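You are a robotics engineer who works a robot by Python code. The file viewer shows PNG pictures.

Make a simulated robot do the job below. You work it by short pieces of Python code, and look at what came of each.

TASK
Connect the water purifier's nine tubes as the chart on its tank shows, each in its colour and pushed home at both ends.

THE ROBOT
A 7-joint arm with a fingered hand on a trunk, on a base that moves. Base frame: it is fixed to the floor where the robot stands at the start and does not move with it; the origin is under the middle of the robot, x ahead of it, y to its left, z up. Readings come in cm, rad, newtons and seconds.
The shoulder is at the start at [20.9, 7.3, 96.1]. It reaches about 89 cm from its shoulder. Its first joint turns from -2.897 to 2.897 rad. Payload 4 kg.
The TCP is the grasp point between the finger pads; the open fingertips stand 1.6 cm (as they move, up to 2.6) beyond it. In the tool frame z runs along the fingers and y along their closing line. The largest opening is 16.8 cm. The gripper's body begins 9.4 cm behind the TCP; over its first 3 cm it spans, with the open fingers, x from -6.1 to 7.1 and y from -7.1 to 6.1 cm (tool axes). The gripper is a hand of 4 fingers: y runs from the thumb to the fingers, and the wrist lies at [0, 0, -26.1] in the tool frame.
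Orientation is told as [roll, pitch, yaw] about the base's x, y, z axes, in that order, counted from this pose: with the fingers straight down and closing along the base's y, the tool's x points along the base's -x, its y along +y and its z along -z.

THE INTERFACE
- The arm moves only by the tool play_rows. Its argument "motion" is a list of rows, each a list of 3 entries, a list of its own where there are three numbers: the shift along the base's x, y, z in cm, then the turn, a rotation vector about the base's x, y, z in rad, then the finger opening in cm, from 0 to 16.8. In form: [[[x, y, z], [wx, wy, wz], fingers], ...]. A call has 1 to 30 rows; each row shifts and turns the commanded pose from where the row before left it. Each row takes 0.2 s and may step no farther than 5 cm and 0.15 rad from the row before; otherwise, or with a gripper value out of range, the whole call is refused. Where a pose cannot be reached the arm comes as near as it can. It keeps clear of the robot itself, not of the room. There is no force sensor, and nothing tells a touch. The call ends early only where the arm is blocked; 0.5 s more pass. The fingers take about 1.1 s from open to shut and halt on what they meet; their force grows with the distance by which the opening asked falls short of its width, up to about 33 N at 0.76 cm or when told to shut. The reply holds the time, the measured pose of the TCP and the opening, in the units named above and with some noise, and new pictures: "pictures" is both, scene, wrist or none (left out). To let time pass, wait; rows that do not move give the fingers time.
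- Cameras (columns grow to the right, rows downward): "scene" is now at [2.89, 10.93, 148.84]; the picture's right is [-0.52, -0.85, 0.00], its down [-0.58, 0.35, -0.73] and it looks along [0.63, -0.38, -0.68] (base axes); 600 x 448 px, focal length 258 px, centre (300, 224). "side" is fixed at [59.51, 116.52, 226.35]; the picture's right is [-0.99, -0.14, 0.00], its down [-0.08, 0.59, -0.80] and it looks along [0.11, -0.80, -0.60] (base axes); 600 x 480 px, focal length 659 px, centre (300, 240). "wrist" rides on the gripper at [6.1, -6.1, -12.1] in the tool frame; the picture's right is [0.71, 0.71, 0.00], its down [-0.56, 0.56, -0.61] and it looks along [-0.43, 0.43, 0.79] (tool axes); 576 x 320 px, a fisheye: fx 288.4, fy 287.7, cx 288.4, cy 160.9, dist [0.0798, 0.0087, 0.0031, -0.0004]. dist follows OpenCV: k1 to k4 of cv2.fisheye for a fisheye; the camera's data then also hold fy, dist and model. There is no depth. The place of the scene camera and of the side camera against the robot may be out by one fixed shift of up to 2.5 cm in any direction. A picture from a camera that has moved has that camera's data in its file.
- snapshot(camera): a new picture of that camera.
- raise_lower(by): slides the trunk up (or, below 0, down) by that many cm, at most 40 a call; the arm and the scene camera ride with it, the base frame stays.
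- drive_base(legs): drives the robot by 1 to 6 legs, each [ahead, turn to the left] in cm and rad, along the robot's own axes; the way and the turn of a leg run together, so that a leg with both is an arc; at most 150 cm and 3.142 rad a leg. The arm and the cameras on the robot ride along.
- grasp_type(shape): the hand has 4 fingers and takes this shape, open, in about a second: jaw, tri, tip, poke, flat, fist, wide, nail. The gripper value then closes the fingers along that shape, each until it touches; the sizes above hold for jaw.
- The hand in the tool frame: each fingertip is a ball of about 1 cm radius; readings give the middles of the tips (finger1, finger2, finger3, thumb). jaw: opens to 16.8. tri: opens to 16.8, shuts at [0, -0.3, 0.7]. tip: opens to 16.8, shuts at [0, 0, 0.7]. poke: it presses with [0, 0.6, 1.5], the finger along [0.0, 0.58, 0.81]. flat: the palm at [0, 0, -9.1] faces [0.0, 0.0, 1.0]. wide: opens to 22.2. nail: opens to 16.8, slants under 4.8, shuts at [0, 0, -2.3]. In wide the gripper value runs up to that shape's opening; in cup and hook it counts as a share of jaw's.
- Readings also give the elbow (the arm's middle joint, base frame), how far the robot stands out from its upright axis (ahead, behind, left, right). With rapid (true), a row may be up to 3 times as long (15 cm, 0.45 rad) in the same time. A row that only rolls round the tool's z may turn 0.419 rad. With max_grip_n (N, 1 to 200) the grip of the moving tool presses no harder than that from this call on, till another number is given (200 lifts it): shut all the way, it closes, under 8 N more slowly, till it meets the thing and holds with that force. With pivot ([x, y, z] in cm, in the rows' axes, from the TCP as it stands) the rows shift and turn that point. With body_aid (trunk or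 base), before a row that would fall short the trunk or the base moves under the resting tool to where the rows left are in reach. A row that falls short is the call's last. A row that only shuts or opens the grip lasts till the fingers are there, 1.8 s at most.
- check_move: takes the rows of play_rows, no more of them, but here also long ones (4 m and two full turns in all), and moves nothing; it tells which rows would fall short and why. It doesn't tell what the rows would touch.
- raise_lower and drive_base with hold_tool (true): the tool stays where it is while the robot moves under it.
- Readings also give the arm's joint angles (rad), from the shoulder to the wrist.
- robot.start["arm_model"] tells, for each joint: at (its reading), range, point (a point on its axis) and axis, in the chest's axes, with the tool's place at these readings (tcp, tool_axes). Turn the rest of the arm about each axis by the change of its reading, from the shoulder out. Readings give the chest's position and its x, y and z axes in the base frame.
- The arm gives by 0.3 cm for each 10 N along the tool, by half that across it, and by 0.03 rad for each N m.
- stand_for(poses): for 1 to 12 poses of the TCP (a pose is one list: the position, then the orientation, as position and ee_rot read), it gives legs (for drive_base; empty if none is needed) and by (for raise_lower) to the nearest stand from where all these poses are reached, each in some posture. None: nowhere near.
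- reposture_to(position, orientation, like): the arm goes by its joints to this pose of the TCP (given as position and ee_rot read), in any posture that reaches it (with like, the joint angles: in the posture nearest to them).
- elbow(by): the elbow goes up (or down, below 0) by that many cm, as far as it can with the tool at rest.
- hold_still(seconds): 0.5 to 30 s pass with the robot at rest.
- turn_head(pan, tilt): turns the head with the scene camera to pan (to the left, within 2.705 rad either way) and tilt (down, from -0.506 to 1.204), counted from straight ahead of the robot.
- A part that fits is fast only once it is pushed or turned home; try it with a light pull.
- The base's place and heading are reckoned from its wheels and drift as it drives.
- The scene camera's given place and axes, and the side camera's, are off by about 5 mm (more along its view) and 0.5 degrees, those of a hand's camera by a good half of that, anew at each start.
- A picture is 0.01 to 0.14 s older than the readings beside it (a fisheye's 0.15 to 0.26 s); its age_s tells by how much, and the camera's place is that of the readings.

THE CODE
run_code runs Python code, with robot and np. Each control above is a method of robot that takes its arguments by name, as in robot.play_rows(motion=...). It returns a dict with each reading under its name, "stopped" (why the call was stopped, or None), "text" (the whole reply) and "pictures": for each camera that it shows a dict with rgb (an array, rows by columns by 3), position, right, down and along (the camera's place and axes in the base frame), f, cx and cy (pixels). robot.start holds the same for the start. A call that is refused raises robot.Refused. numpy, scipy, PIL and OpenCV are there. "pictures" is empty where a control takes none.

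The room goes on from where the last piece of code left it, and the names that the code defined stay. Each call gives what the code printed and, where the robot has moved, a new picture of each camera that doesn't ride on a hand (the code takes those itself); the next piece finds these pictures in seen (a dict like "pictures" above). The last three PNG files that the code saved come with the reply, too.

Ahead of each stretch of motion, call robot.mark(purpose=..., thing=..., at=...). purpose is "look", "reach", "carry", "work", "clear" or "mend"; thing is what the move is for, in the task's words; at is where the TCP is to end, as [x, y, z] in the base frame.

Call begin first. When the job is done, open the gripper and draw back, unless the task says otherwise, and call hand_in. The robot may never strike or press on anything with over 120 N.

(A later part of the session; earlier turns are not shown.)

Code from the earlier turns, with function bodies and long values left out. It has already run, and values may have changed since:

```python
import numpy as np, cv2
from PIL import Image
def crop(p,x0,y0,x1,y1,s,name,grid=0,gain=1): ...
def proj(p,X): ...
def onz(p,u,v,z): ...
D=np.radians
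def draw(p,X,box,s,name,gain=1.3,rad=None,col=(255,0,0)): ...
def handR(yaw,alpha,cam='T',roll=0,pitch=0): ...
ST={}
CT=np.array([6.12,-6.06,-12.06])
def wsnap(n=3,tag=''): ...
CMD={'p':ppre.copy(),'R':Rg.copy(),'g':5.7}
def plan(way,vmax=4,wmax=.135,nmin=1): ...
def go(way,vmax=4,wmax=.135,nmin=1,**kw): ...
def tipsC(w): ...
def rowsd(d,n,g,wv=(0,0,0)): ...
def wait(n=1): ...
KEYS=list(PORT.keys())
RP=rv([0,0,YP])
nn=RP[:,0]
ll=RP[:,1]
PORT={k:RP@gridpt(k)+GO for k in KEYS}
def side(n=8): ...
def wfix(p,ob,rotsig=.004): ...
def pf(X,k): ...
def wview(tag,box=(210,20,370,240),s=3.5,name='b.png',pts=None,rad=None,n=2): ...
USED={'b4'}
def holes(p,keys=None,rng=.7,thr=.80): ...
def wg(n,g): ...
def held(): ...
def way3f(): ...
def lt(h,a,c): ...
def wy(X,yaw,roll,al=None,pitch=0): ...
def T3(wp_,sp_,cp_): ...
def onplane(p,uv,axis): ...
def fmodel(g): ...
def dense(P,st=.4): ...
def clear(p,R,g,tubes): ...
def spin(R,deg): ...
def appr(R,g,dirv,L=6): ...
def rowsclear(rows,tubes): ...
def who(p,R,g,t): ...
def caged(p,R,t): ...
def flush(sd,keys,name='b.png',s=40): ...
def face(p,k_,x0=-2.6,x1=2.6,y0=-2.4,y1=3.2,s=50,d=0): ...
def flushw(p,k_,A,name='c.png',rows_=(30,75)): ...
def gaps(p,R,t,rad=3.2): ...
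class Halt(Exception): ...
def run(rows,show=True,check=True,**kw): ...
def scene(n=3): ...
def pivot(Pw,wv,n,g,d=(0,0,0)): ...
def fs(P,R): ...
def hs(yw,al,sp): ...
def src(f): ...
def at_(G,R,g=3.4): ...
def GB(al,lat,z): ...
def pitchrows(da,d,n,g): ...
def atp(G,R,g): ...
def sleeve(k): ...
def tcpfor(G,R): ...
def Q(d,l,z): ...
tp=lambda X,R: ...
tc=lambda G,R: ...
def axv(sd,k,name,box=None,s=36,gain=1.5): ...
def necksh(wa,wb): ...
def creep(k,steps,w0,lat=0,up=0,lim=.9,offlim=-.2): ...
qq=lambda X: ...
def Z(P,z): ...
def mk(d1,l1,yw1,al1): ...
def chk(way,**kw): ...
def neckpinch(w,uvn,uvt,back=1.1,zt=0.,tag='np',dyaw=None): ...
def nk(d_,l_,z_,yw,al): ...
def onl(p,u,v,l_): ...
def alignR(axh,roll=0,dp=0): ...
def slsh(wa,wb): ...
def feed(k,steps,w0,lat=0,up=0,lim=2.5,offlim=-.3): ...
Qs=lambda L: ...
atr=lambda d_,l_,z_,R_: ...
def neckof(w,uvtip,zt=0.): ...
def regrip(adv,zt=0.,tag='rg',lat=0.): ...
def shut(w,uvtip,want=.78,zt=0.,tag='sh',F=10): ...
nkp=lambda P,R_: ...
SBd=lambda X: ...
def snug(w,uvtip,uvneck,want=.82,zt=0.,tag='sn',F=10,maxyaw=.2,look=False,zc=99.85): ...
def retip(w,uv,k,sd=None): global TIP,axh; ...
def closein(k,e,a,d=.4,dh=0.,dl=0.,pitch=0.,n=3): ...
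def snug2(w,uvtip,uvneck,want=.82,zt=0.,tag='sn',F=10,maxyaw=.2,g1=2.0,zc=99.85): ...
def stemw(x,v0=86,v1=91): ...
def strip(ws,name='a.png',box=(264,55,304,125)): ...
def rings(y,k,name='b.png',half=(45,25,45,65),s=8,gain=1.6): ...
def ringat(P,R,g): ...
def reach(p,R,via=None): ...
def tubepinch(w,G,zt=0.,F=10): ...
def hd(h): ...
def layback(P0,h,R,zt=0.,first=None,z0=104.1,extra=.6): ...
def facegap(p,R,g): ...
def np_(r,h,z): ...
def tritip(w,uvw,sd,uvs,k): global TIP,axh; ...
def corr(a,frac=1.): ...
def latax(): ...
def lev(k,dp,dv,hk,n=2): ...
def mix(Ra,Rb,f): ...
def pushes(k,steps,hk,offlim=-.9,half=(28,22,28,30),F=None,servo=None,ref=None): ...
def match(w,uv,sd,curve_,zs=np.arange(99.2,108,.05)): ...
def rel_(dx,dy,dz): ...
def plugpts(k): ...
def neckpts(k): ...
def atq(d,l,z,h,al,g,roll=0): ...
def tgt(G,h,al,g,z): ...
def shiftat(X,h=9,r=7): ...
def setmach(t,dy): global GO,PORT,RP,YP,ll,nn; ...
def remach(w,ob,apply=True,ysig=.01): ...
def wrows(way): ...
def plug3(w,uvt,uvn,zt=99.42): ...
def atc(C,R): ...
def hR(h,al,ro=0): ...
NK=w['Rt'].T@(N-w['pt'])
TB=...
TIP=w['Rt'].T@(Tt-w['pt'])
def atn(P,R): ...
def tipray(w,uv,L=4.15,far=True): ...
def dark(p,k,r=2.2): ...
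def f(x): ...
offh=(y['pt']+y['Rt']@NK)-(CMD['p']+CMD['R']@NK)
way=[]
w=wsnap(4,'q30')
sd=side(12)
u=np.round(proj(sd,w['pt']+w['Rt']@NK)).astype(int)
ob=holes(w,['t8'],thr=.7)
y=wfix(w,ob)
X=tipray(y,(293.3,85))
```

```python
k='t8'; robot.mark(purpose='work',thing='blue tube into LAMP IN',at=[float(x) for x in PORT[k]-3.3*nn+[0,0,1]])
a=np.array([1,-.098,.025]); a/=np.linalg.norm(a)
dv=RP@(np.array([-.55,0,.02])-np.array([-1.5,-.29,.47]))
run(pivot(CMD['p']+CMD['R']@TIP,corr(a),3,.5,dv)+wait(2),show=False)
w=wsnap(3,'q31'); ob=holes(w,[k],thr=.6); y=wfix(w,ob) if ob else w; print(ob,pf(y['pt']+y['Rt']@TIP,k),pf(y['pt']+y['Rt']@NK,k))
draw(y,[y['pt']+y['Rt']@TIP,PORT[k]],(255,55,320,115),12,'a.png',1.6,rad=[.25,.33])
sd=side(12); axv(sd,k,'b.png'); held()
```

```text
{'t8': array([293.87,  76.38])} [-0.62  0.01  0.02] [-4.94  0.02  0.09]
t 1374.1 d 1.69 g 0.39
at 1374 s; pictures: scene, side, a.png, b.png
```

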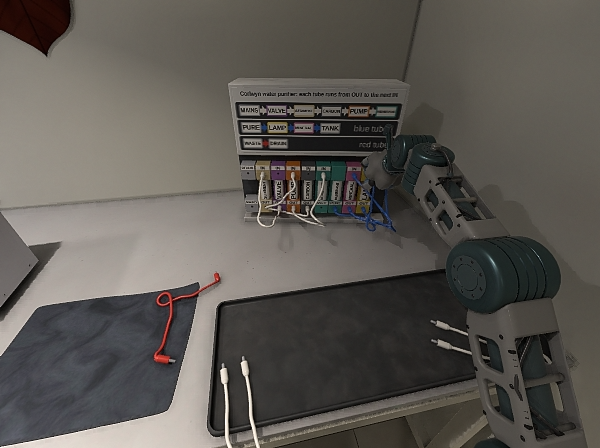

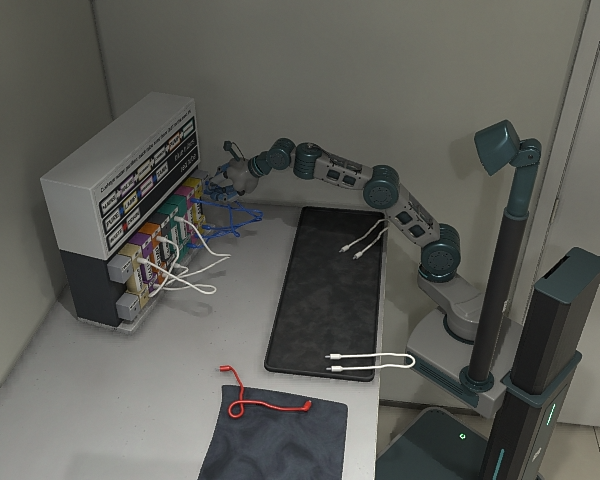

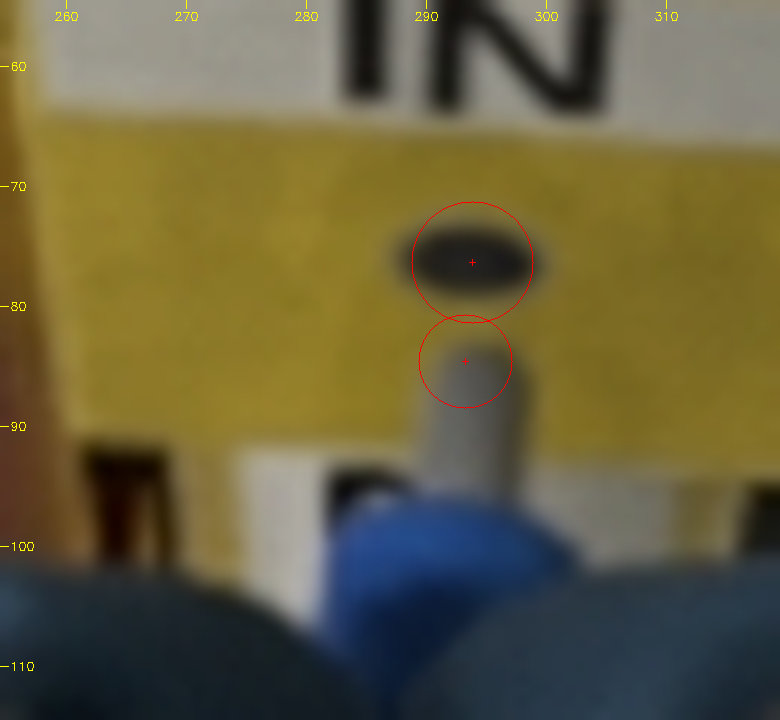

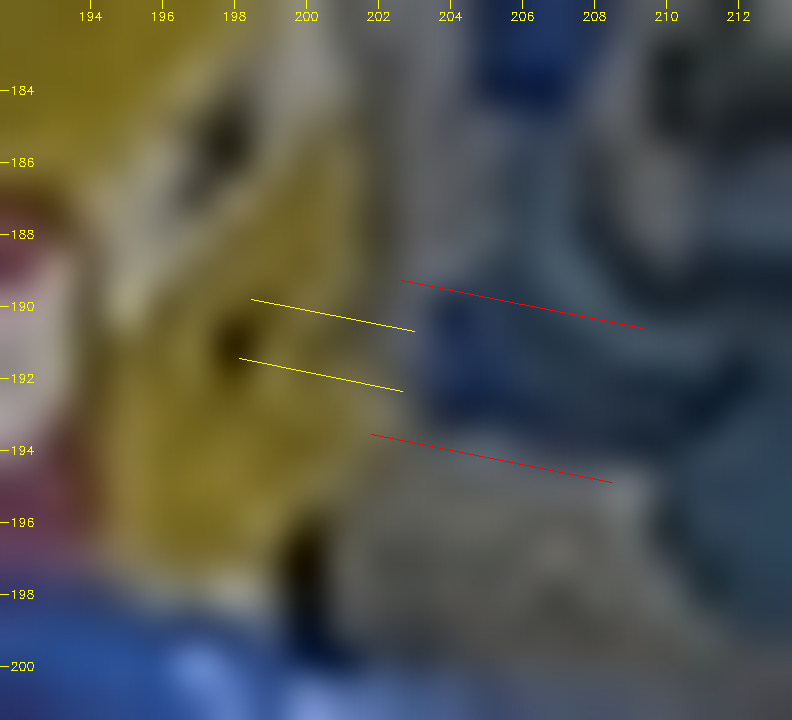

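```python
w2=feed(k,[.45,.35,.35,.35],w,lat=.05,up=-.04); held()
sd=side(12); axv(sd,k,'b.png')
```

```text
step 0.45 shift (np.float64(0.4), np.float64(2.4), 0.82) d 1.69 off [-0.14 -0.65 -0.2 ] tip [-0.24 -0.23 -0.06]
step 0.35 shift (np.float64(0.4), np.float64(2.4), 0.67) d 1.74 off [-0.08 -0.64 -0.18] tip [ 0.17 -0.21 -0.03]
step 0.35 shift (np.float64(-0.6), np.float64(1.6), 0.47) d 1.74 off [-0.21 -0.54 -0.04] tip [ 0.39 -0.11  0.11]
step 0.35 shift (np.float64(1.0), np.float64(2.2), 0.53) d 1.67 off [-0.44 -0.48 -0.07] tip [ 0.5  -0.06  0.06]
t 1376.7 d 1.67 g 0.41
at 1377 s; pictures: scene, side, a.png, b.png
```

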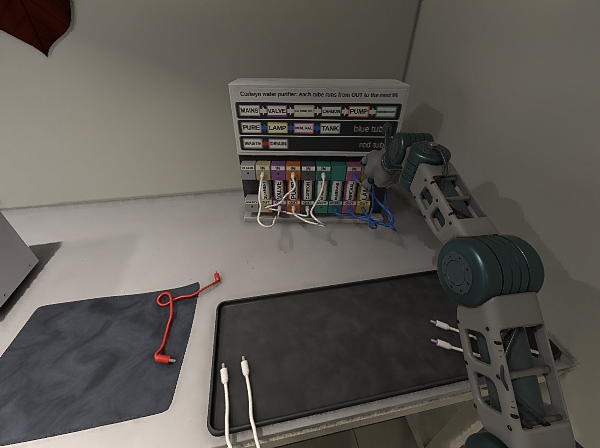

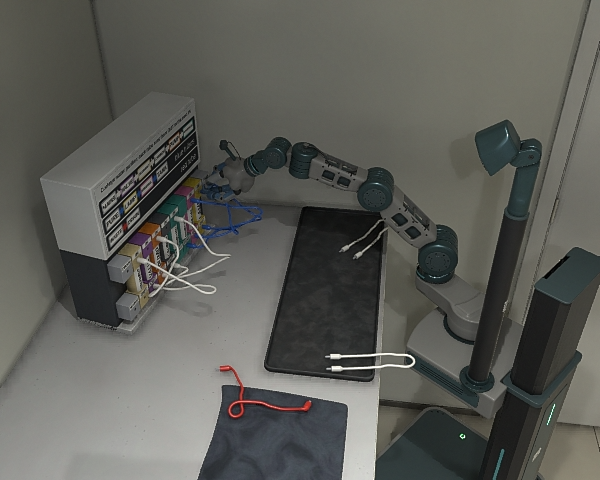

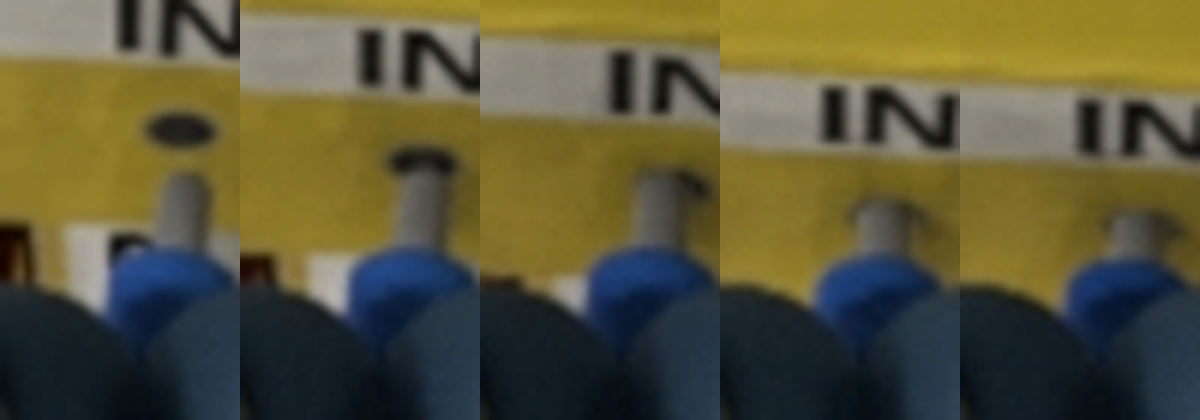

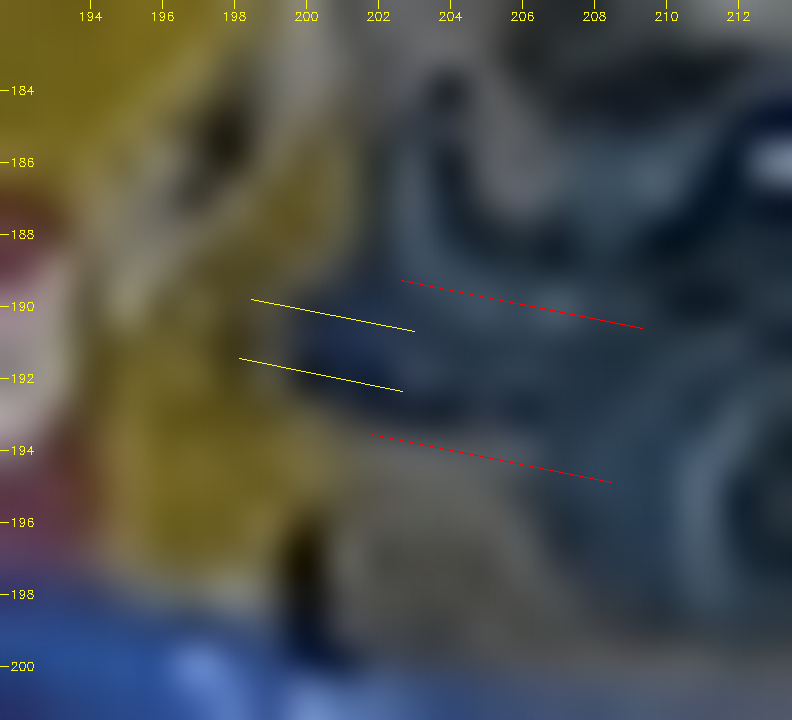

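```python
holes0=holes; LREF={}
def labpatch(p,k,m=0.,s=.04):
    a=np.arange(-2.4-m,2.4+m+1e-6,s); b=np.arange(2.75+m,.75-m-1e-6,-s); A,B=np.meshgrid(a,b); uv=proj(p,PORT[k]+A[...,None]*ll+B[...,None]*np.array([0,0,1.])).astype(np.float32)
    return cv2.remap(p['rgb'].astype(np.float32).mean(2),uv[...,0],uv[...,1],cv2.INTER_CUBIC,borderMode=cv2.BORDER_REPLICATE)
def labref(y,k): LREF[k]=labpatch(y,k)
def labob(p,k,m=1.,s=.04):
    c=cv2.matchTemplate(labpatch(p,k,m),LREF[k],cv2.TM_CCOEFF_NORMED); iy,ix=np.unravel_index(c.argmax(),c.shape)
    if not(0<iy<c.shape[0]-1 and 0<ix<c.shape[1]-1) or c.max()<.6: return None
    sub=lambda a,b,c_:(a-c_)/(2*(a-2*b+c_)); dx=(ix+sub(*c[iy,ix-1:ix+2]))*s-m; dz=-((iy+sub(*c[iy-1:iy+2,ix]))*s-m)
    L=PORT[k]+[0,0,1.75]; return proj(p,PORT[k])+proj(p,L+dx*ll+[0,0,dz])-proj(p,L)
def holes(p,keys=None,rng=.7,thr=.8):
    keys=list(keys or KEYS); ob=holes0(p,[x for x in keys if x[0]!='L'] or ['zz'],rng,thr) if any(x[0]!='L' for x in keys) else {}
    for x in keys:
        if x[0]=='L':
            u=labob(p,x[1:])
            if u is not None: ob[x[1:]]=u
    return ob
labref(y,k)
w3=wsnap(3,'q32'); ob=holes(w3,['Lt8']); y3=wfix(w3,ob); print(ob,y3['corr'].round(2),pf(y3['pt']+y3['Rt']@NK,k),pf(y3['pt']+y3['Rt']@TIP,k))
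def lev(k,dp,dv,hk,n=2):
    run(pivot(CMD['p']+CMD['R']@NK,-latax()*D(dp),n,.5,RP@np.array(dv,float))+wait(1),show=False); w=wsnap(2,'lev'); ob=holes(w,hk,thr=.7); y=wfix(w,ob) if len(ob)>=1 else w
    f=np.array(ST['fingertips']); print(len(ob),'NK',pf(y['pt']+y['Rt']@NK,k).round(2),'off',(RP.T@(y['pt']-CMD['p'])).round(2),'d',np.linalg.norm(f[1]-f[2]).round(2)); return y
rings(y3,k,'b.png',half=(30,25,30,40),s=9)
```

```text
{'t8': array([294.48,  92.6 ])} [ 0.06  0.15  0.01  0.   -0.    0.  ] [-3.8   0.12  0.16] [0.53 0.11 0.07]
at 1377 s; pictures: b.png
```

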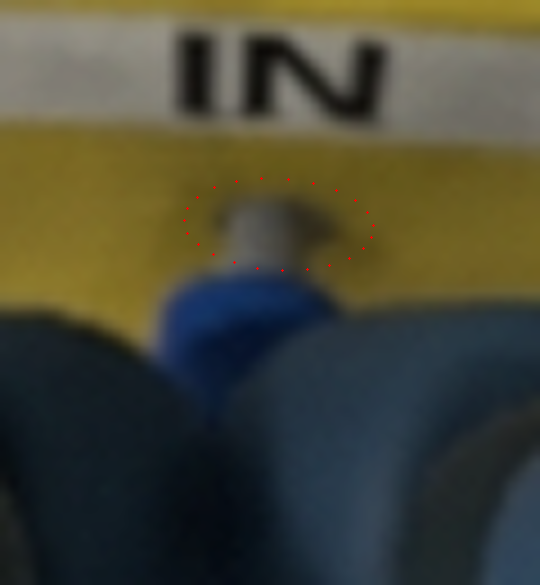

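```python
HK=['Lt8']; y=lev(k,5,[.1,-.14,.05],HK)
y=pushes(k,[.3,.3,.25],HK,offlim=-1.05,F=28,servo=(-.03,.1),ref=NK)
flush(side(12),['t7','t8','t9'],'b.png')
```

```text
1 NK [-3.71 -0.08  0.22] off [-0.42 -0.39 -0.05] d 1.67
0 1 pt [-3.71 -0.08  0.22] off [-0.42 -0.39 -0.05] d 1.67 0.4
0.3 1 pt [-3.58 -0.02  0.13] off [-0.59 -0.37 -0.03] d 1.67 0.41
0.3 1 pt [-3.41 -0.01  0.11] off [-0.72 -0.36 -0.02] d 1.67 0.45
0.25 1 pt [-3.41  0.03  0.17] off [-0.96 -0.3   0.05] d 1.68 0.46
at 1380 s; pictures: scene, side, a.png, b.png
```

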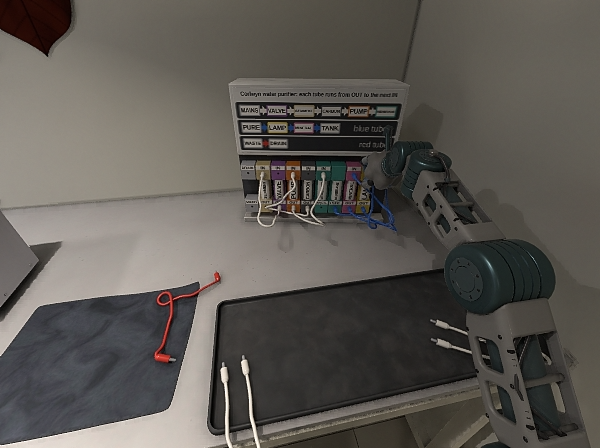

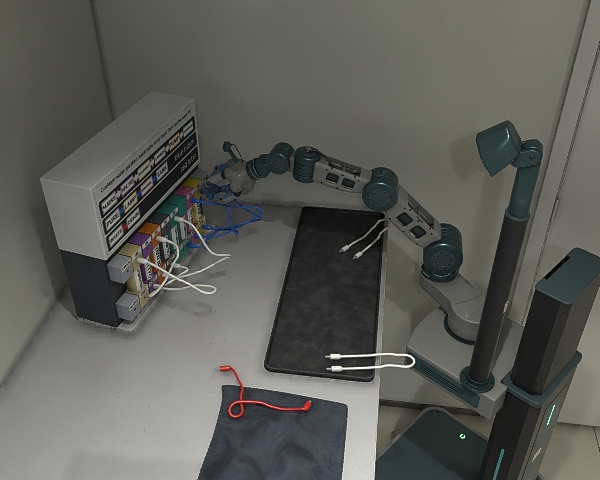

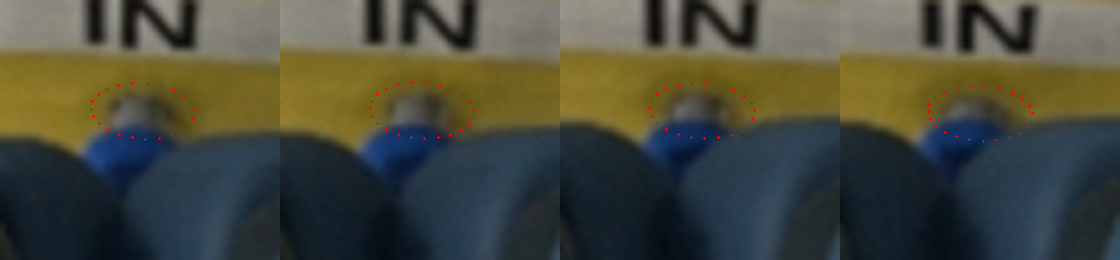

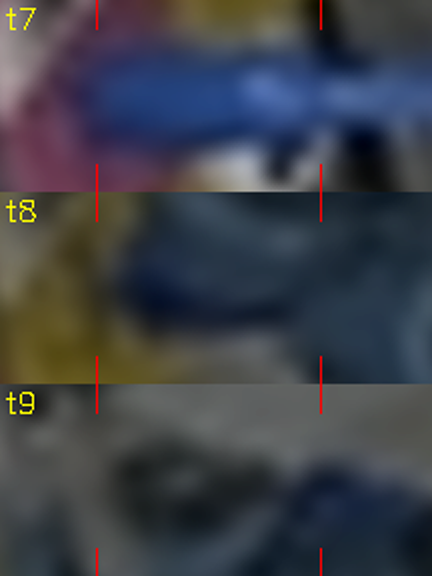

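```python
y=lev(k,5,[0,-.2,-.02],HK)
y=pushes(k,[.12,.12],HK,offlim=-1.12,F=32,servo=(-.13,.08),ref=NK)
flush(side(12),['t7','t8','t9'],'b.png')
```

```text
1 NK [-3.28 -0.14  0.08] off [-0.84 -0.28 -0.02] d 1.68
0 1 pt [-3.28 -0.14  0.08] off [-0.84 -0.28 -0.02] d 1.68 0.42
0.12 1 pt [-3.26 -0.23  0.08] off [-0.94 -0.37 -0.02] d 1.69 0.42
0.12 1 pt [-3.35 -0.22  0.26] off [-1.15 -0.45  0.16] d 1.7 0.43
at 1381 s; pictures: scene, side, a.png, b.png
```

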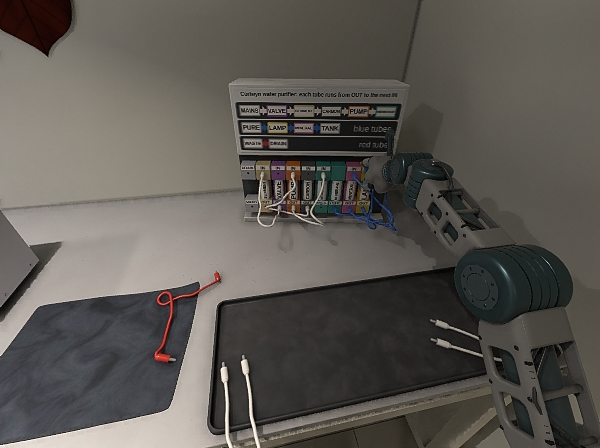

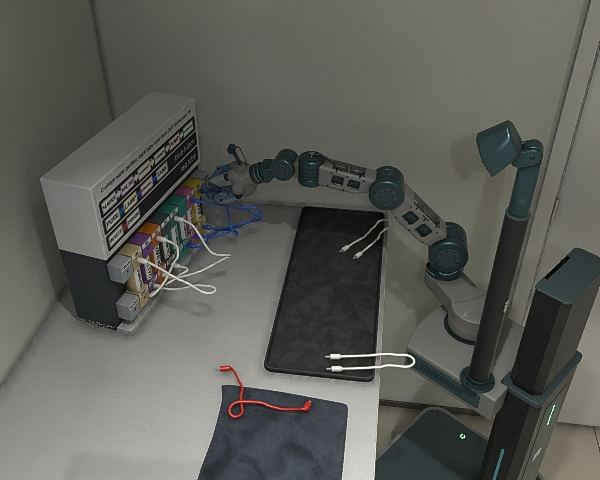

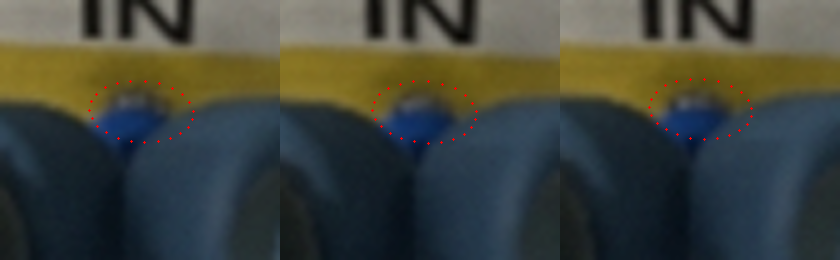

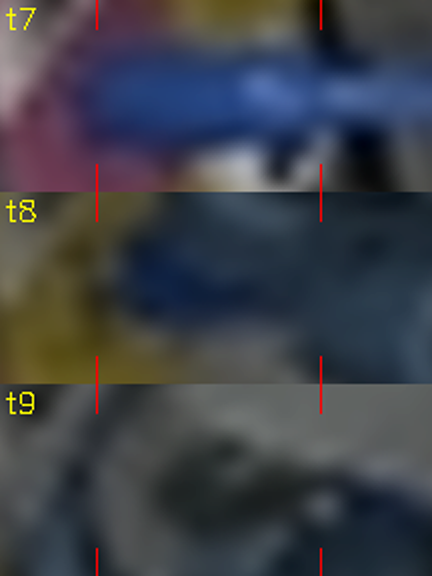

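```python
run(rowsd(-.45*nn,1,.5)+wait(1),show=False,check=False)
w=wsnap(8,'q33'); ob=holes(w,HK); y=wfix(w,ob); print(pf(y['pt']+y['Rt']@NK,k),pf(tipsC(y),k) if False else [pf(x,k).round(2) for x in tipsC(y)],RP.T@(y['pt']-CMD['p']))
a_=np.linspace(0,2*np.pi,28); C=np.vstack([PORT[k]-d_*nn+r_*(np.cos(a_)[:,None]*ll+np.sin(a_)[:,None]*np.array([0,0,1.])) for d_,r_ in ((.4,.65),(0,.33))]+[[PORT[k]-d_*nn for d_ in np.arange(0,8,.5)]])
x0,y0,s=250,70,9; im=cv2.resize(np.clip(y['rgb'][y0:y0+130,x0:x0+80]*2.0,0,255).astype(np.uint8),None,fx=s,fy=s,interpolation=cv2.INTER_CUBIC)
for q in proj(y,C): cv2.circle(im,(int((q[0]+.5-x0)*s),int((q[1]+.5-y0)*s)),1,(255,0,0),-1)
Image.fromarray(im).save('a.png')
sd=side(30); axv(sd,k,'b.png',gain=2.2); axv(sd,'t7','c.png',gain=1.6)
```

```text
[-3.29 -0.17  0.16] [array([-2.9 , -0.95,  2.06]), array([-3.59, -0.96,  0.51]), array([-3.95,  0.7 ,  0.56]), array([-3.04,  0.81,  1.97])] [-0.64 -0.4   0.06]
at 1382 s; pictures: scene, side, a.png, b.png, c.png
```

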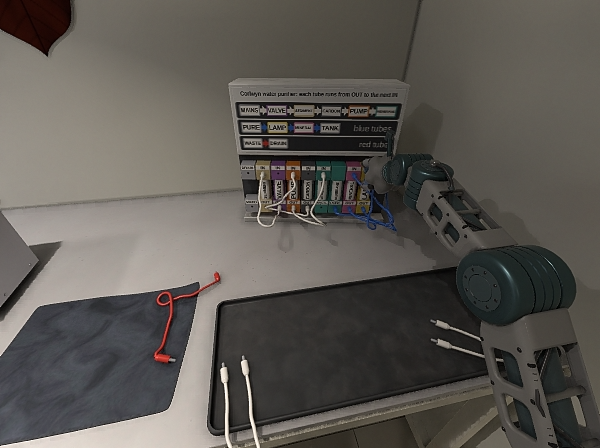

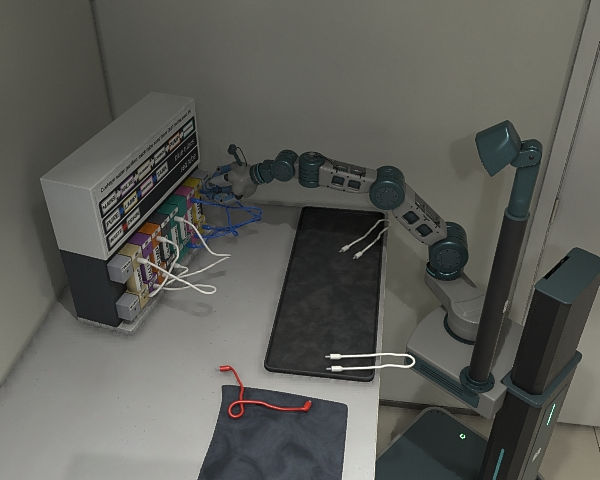

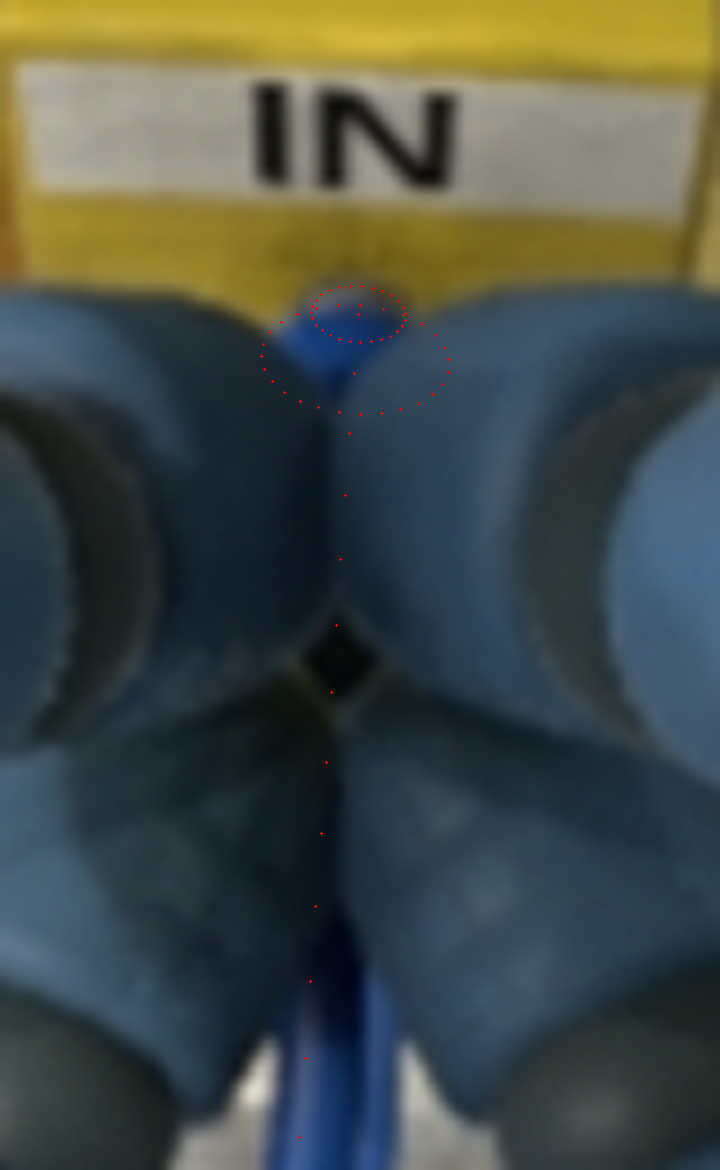

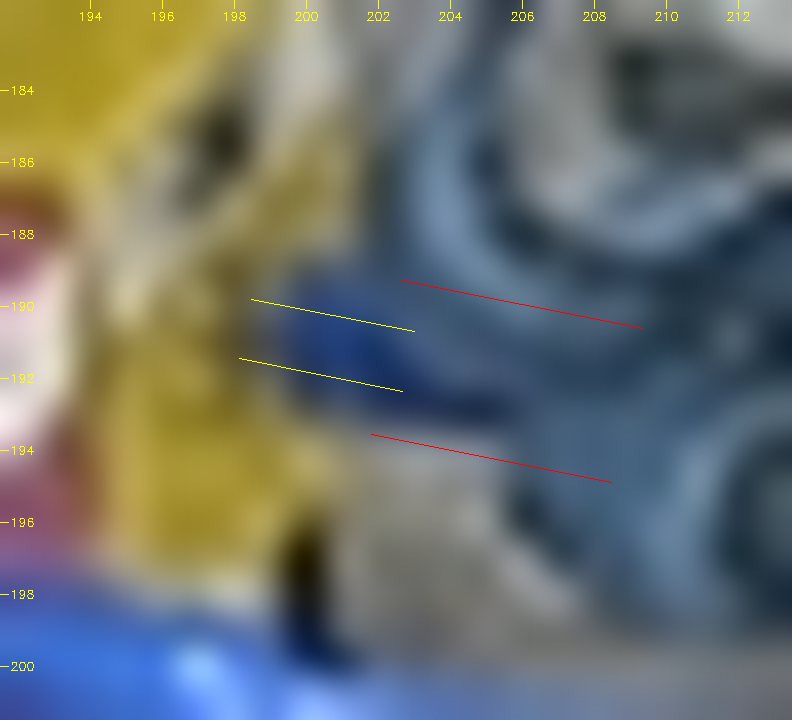

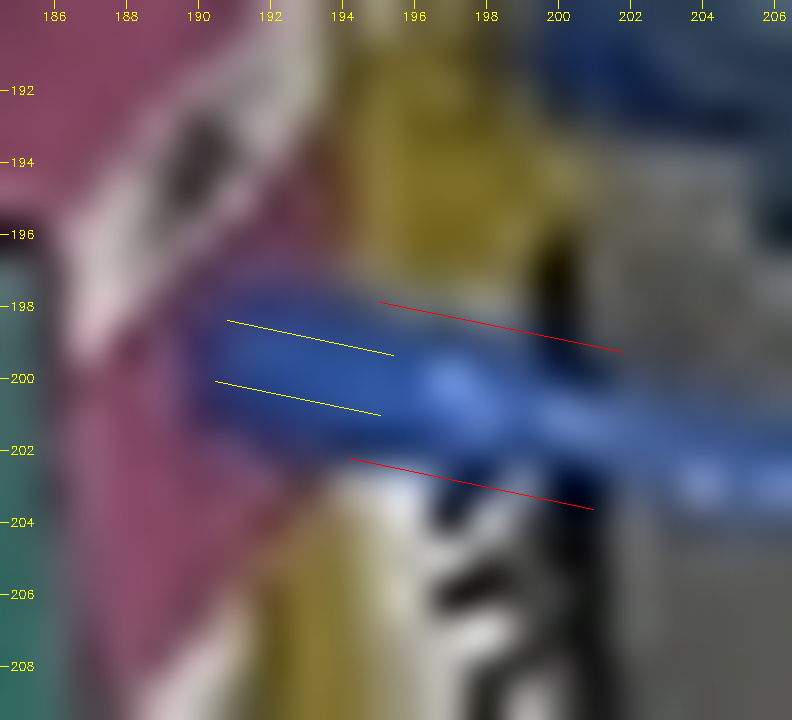

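```python
run(rowsd(RP@np.array([0,.06,-.33]),1,.5)+wait(1),show=False,check=False)
y=pushes(k,[.2,.2,.12],HK,offlim=-1.1,F=32,servo=(-.08,-.15),ref=NK)
sd=side(16); flush(sd,['t7','t8','t9'],'b.png'); axv(sd,k,'c.png',gain=2.2)
```

```text
0 1 pt [-3.23 -0.07 -0.15] off [-0.59 -0.37  0.08] d 1.6 0.38
0.2 1 pt [-3.04 -0.14 -0.15] off [-0.6  -0.42  0.08] d 1.6 0.37
0.2 1 pt [-2.8  -0.12 -0.27] off [-0.55 -0.46 -0.04] d 1.62 0.41
0.12 1 pt [-2.77 -0.11 -0.19] off [-0.64 -0.48 -0.07] d 1.72 0.48
at 1385 s; pictures: scene, side, a.png, b.png, c.png
```

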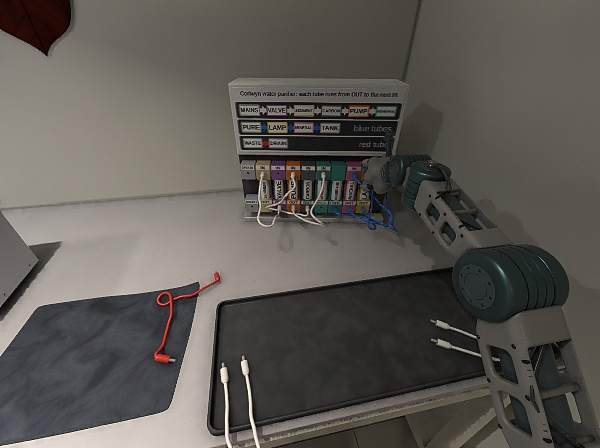

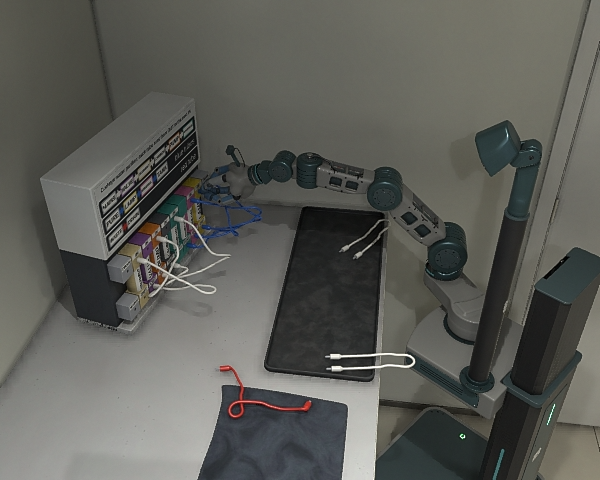

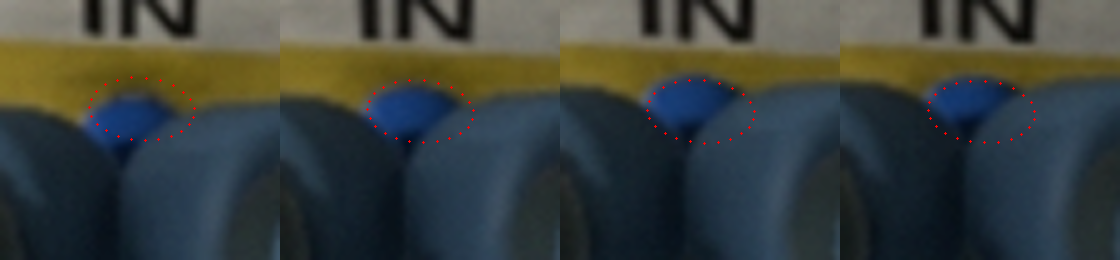

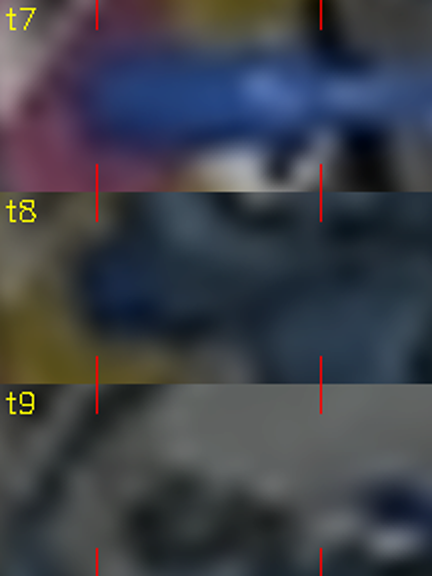

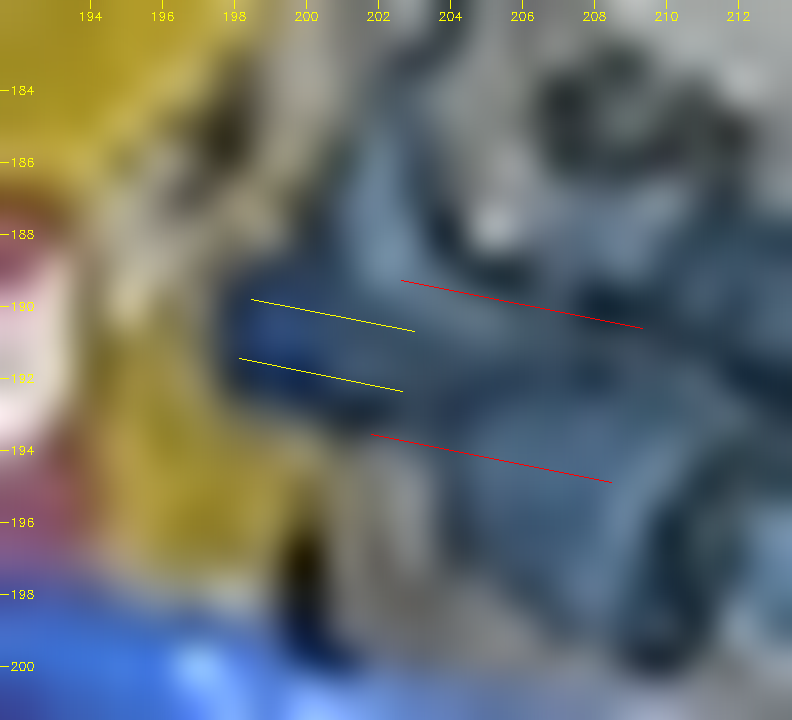

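```python
run(rowsd(.2*nn,1,.5)+wait(1),show=False,check=False)
run(rowsd(-.7*nn,1,.5),show=False,check=False)
run(rowsd(-.6*nn,2,.5)+wait(1),max_grip_n=8,show=False,check=False)
y=pushes(k,[],HK,ref=NK)
flush(side(12),['t7','t8','t9'],'b.png')
```

```text
0 1 pt [-2.99 -0.04 -0.23] off [ 0.23 -0.41 -0.11] d 1.76 0.35
at 1387 s; pictures: scene, side, a.png, b.png
```

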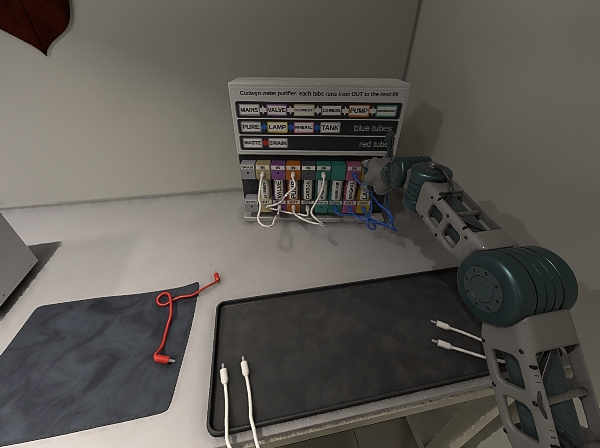

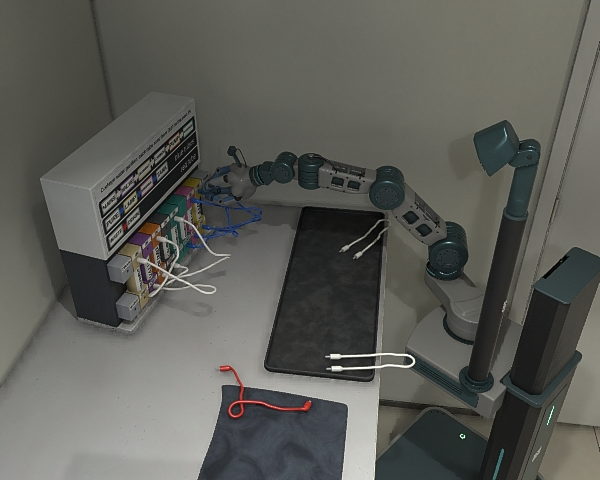

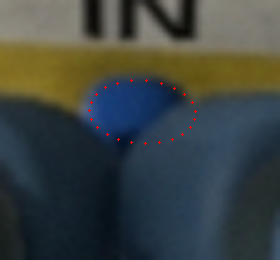

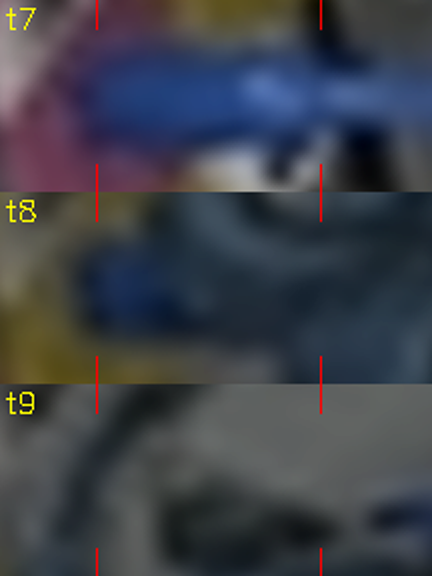

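```python
USED.add('t8') if isinstance(USED,set) else USED.append('t8')
robot.mark(purpose='clear',thing='blue tube',at=[float(x) for x in Q(22,-22,127)])
run(rowsd(.25*nn,1,3.4)+wg(2,3.4),show=False,check=False,max_grip_n=10)
way=[]
for d_,l_,z_,h_,al_ in ((4.2,-25,121.3,2,27),(8,-24.5,124.5,4,32),(16,-22,126,10,38),(24,-18,124,18,42)):
    R=hR(h_,al_); way.append((atn(Q(d_,l_,z_),R),R,3.4))
go(way,vmax=4,wmax=.1,show=False)
sd=side(12); flush(sd,['b6','t7','t8','t9'],'b.png')
u=np.round(proj(sd,[57,-52,100])).astype(int); crop(sd,u[0]-45,u[1]-40,u[0]+45,u[1]+35,10,'a.png',grid=10,gain=1.4)
sc=scene(6); crop(sc,400,290,590,400,5,'c.png',grid=10,gain=1.4); print(qq(CMD['p']),CMD['p'])
```

```text
[[ 24.31 -18.   125.56]] [ 87.05 -33.05 125.56]
at 1390 s; pictures: scene, side, b.png, a.png, c.png
```

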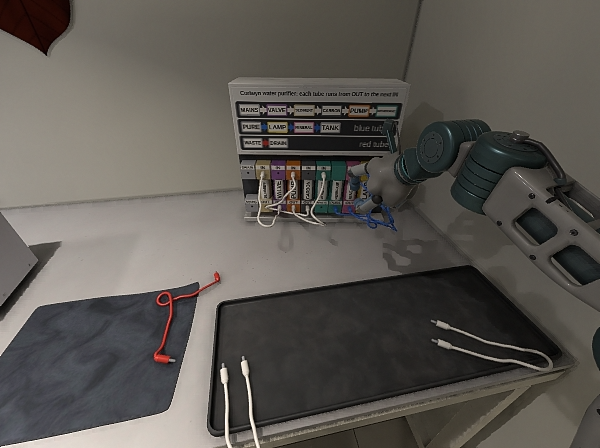

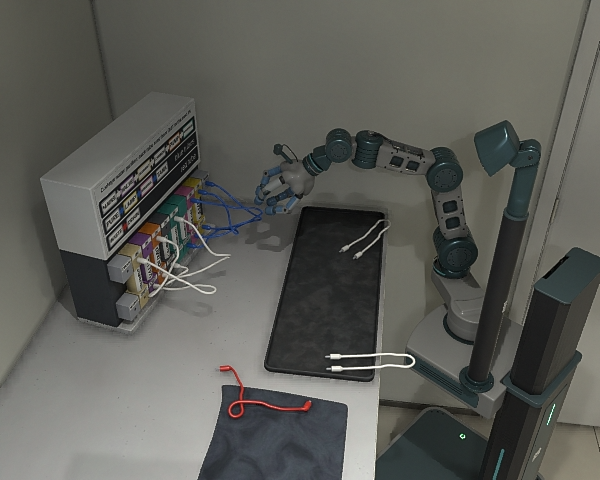

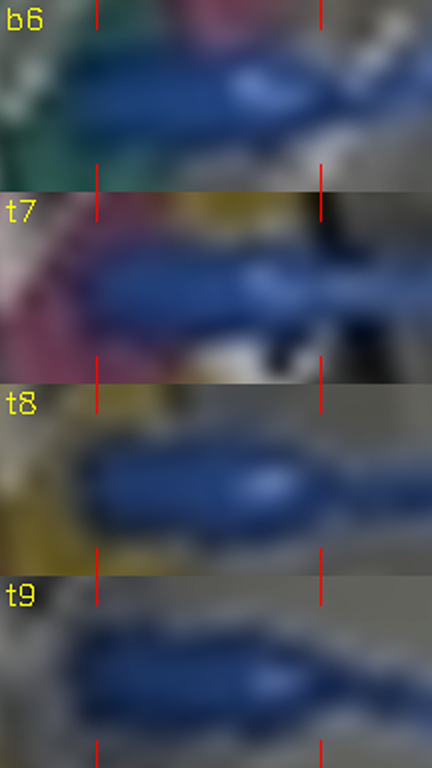

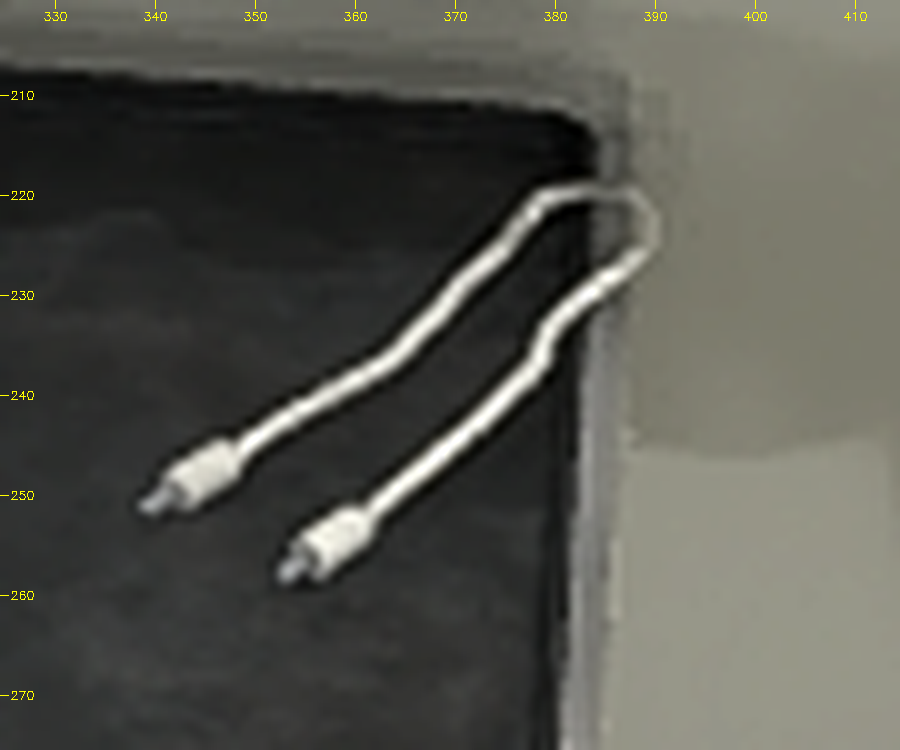

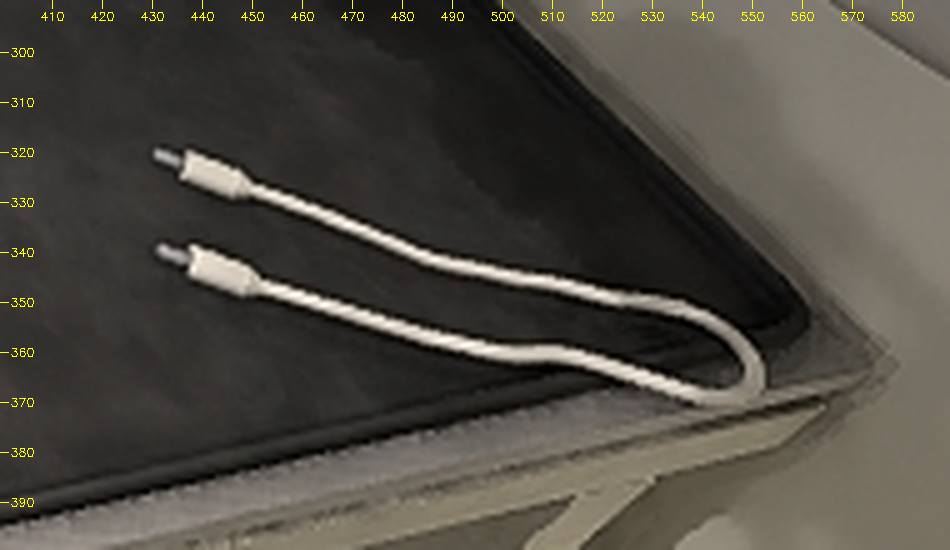

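```python
Tf=onz(sd,338.5,251.5,100.15); Nf=onz(sd,348.5,245.7,100.15); Tn=onz(sd,352.5,258.3,100.15); Nn=onz(sd,362,251.7,100.15)
print(Tf,Nf,Tn,Nn); print(onz(sc,430.5,320.3,100.15),onz(sc,449.5,327,100.15),onz(sc,431,339,100.15),onz(sc,451,346.5,100.15))
for T_,N_ in ((Tf,Nf),(Tn,Nn)):
    yw=np.arctan2(*(T_-N_)[1::-1]); print(np.degrees(yw),np.linalg.norm(T_-N_))
    for al in (43,48):
        R=handR(yw,D(al)); print(al,reach(at_(Z(N_,100.5),R,2.9),R))
for ro,al in ((0,43),(10,43),(20,43),(20,36),(25,30)):
    R=hR(0,al,ro); print(ro,al,[reach(atn(PORT[k_]-2.5*nn,R),R) for k_ in('b1','t4')])
```

```text
[ 66.61 -45.3  100.15] [ 63.73 -48.68 100.15] [ 62.09 -42.46 100.15] [ 59.37 -46.15 100.15]
[ 66.43 -45.51 100.15] [ 63.95 -48.84 100.15] [ 62.11 -42.75 100.15] [ 59.68 -46.03 100.15]
49.60396677273393 4.435824768957314
43 ok
48 ok
53.63081715771447 4.577161896918478
43 ok
48 ok
0 43 ["would fall short: row 1 (row 1: the arm can't take that pose from this posture; short by 2.6 cm and 0.017 rad; no clear posture re", "would fall short: row 1 (row 1: the arm can't take that pose from this posture; short by 1.9 cm and 0.017 rad; no clear posture re"]
10 43 ['ok', 'ok']
20 43 ['ok', 'ok']
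20 36 ['ok', 'ok']
25 30 ['ok', 'ok']
at 1390 s; pictures: scene, side
```

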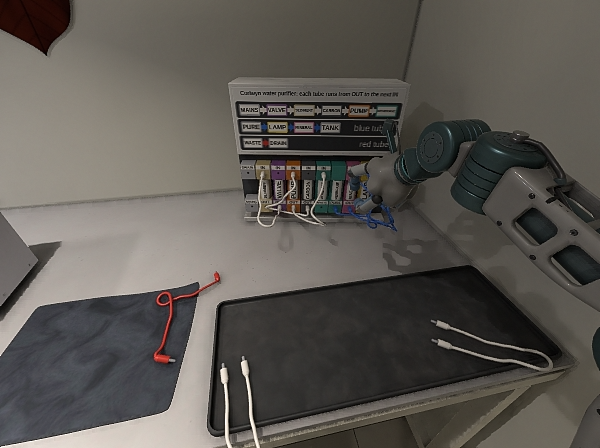

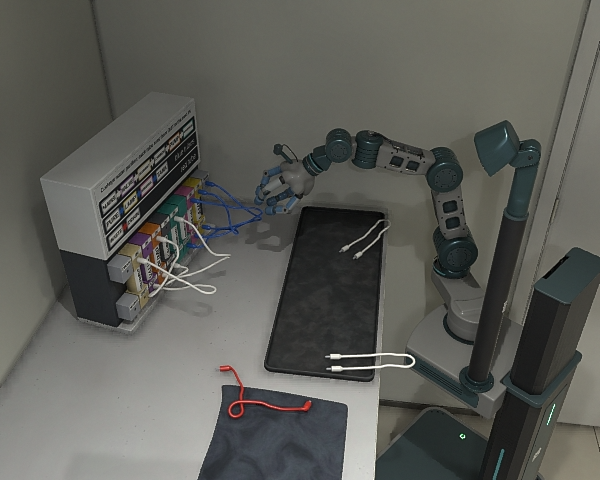

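```python
print([onz(sc,*uv,99.1).round(1) for uv in ((410,207),(470,262),(520,308),(574,357))])
Nw=(Nf+onz(sc,449.5,327,100.15))/2; yw=D(51.5); Rg=handR(yw,D(43)); pg=at_(Z(Nw-.6*np.array([np.cos(yw),np.sin(yw),0]),102.6),Rg,2.9)
print('wrist',pg+Rg@[0,0,-26.1],'cam',pg+Rg@CT,ST['elbow'] if 'elbow' in ST else ST.keys())
R1=handR(D(25),D(43)); way=[(np.array([76,-37,114.]),R1,2.9),(pg+[0,0,3]-2*np.array([np.cos(yw),np.sin(yw),0])*0,Rg,2.9),(pg,Rg,2.9)]
rows=plan(way,4,.12); print(len(rows),robot.check_move(motion=rows)['text'][:400])
```

```text
[array([116.1, -69.7,  99.1]), array([ 83. , -70.6,  99.1]), array([ 65.7, -71.1,  99.1]), array([ 52.8, -71.6,  99.1])]
wrist [ 51.97 -63.68 122.09] cam [ 62.06 -51.07 118.82] [40.03, -39.29, 135.29]
11 every row is in reach
fingertips at the last pose, as now bent (base frame): [[66.1, -49.1, 105.1], [64.5, -51.2, 102.4], [61.6, -48.8, 102.4], [63.1, -46.8, 105.2]]
at 1390 s; pictures: scene, side
```

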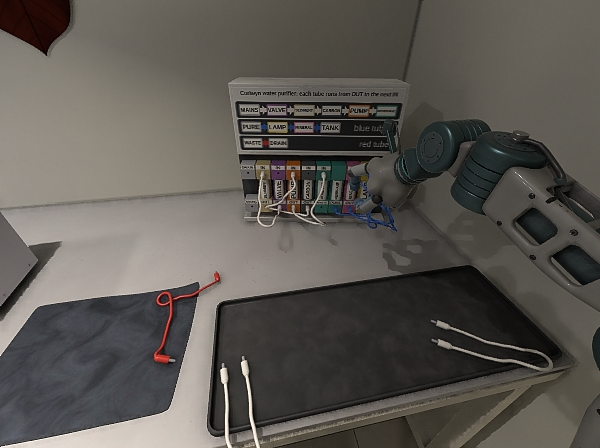

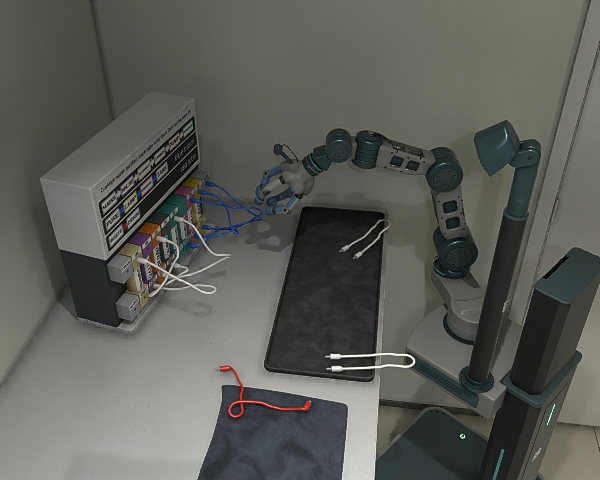

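```python
yw=D(48); Rg=handR(yw,D(44)); ag=np.array([np.cos(yw),np.sin(yw),0]); pg=at_(Z(Nw-.6*ag,102.6),Rg,2.9)
robot.mark(purpose='reach',thing='white tube (SEDIMENT/VALVE line), first plug',at=[float(x) for x in Z(Nw,101.7)])
way=[(np.array([76,-37,114.]),handR(D(22),D(44)),2.9),(pg+[1,1.2,3],handR(D(43),D(44)),2.9),(pg,Rg,2.9)]
go(way,vmax=3.5,wmax=.1,show=False); run(wait(1),show=False); print(ST['elbow'],ST.get('joints'))
w=wview('w2a',box=(220,50,360,220),s=5,name='a.png'); print(tipsC(w).round(2),CMD['p']-w['pt'])
```

```text
[30.82, -51.23, 131.91] None
[[ 65.88 -49.15 104.95]
 [ 64.41 -50.84 102.54]
 [ 61.84 -48.61 102.51]
 [ 63.3  -46.95 104.97]] [0.35 0.54 0.09]
at 1393 s; pictures: scene, side, a.png
```

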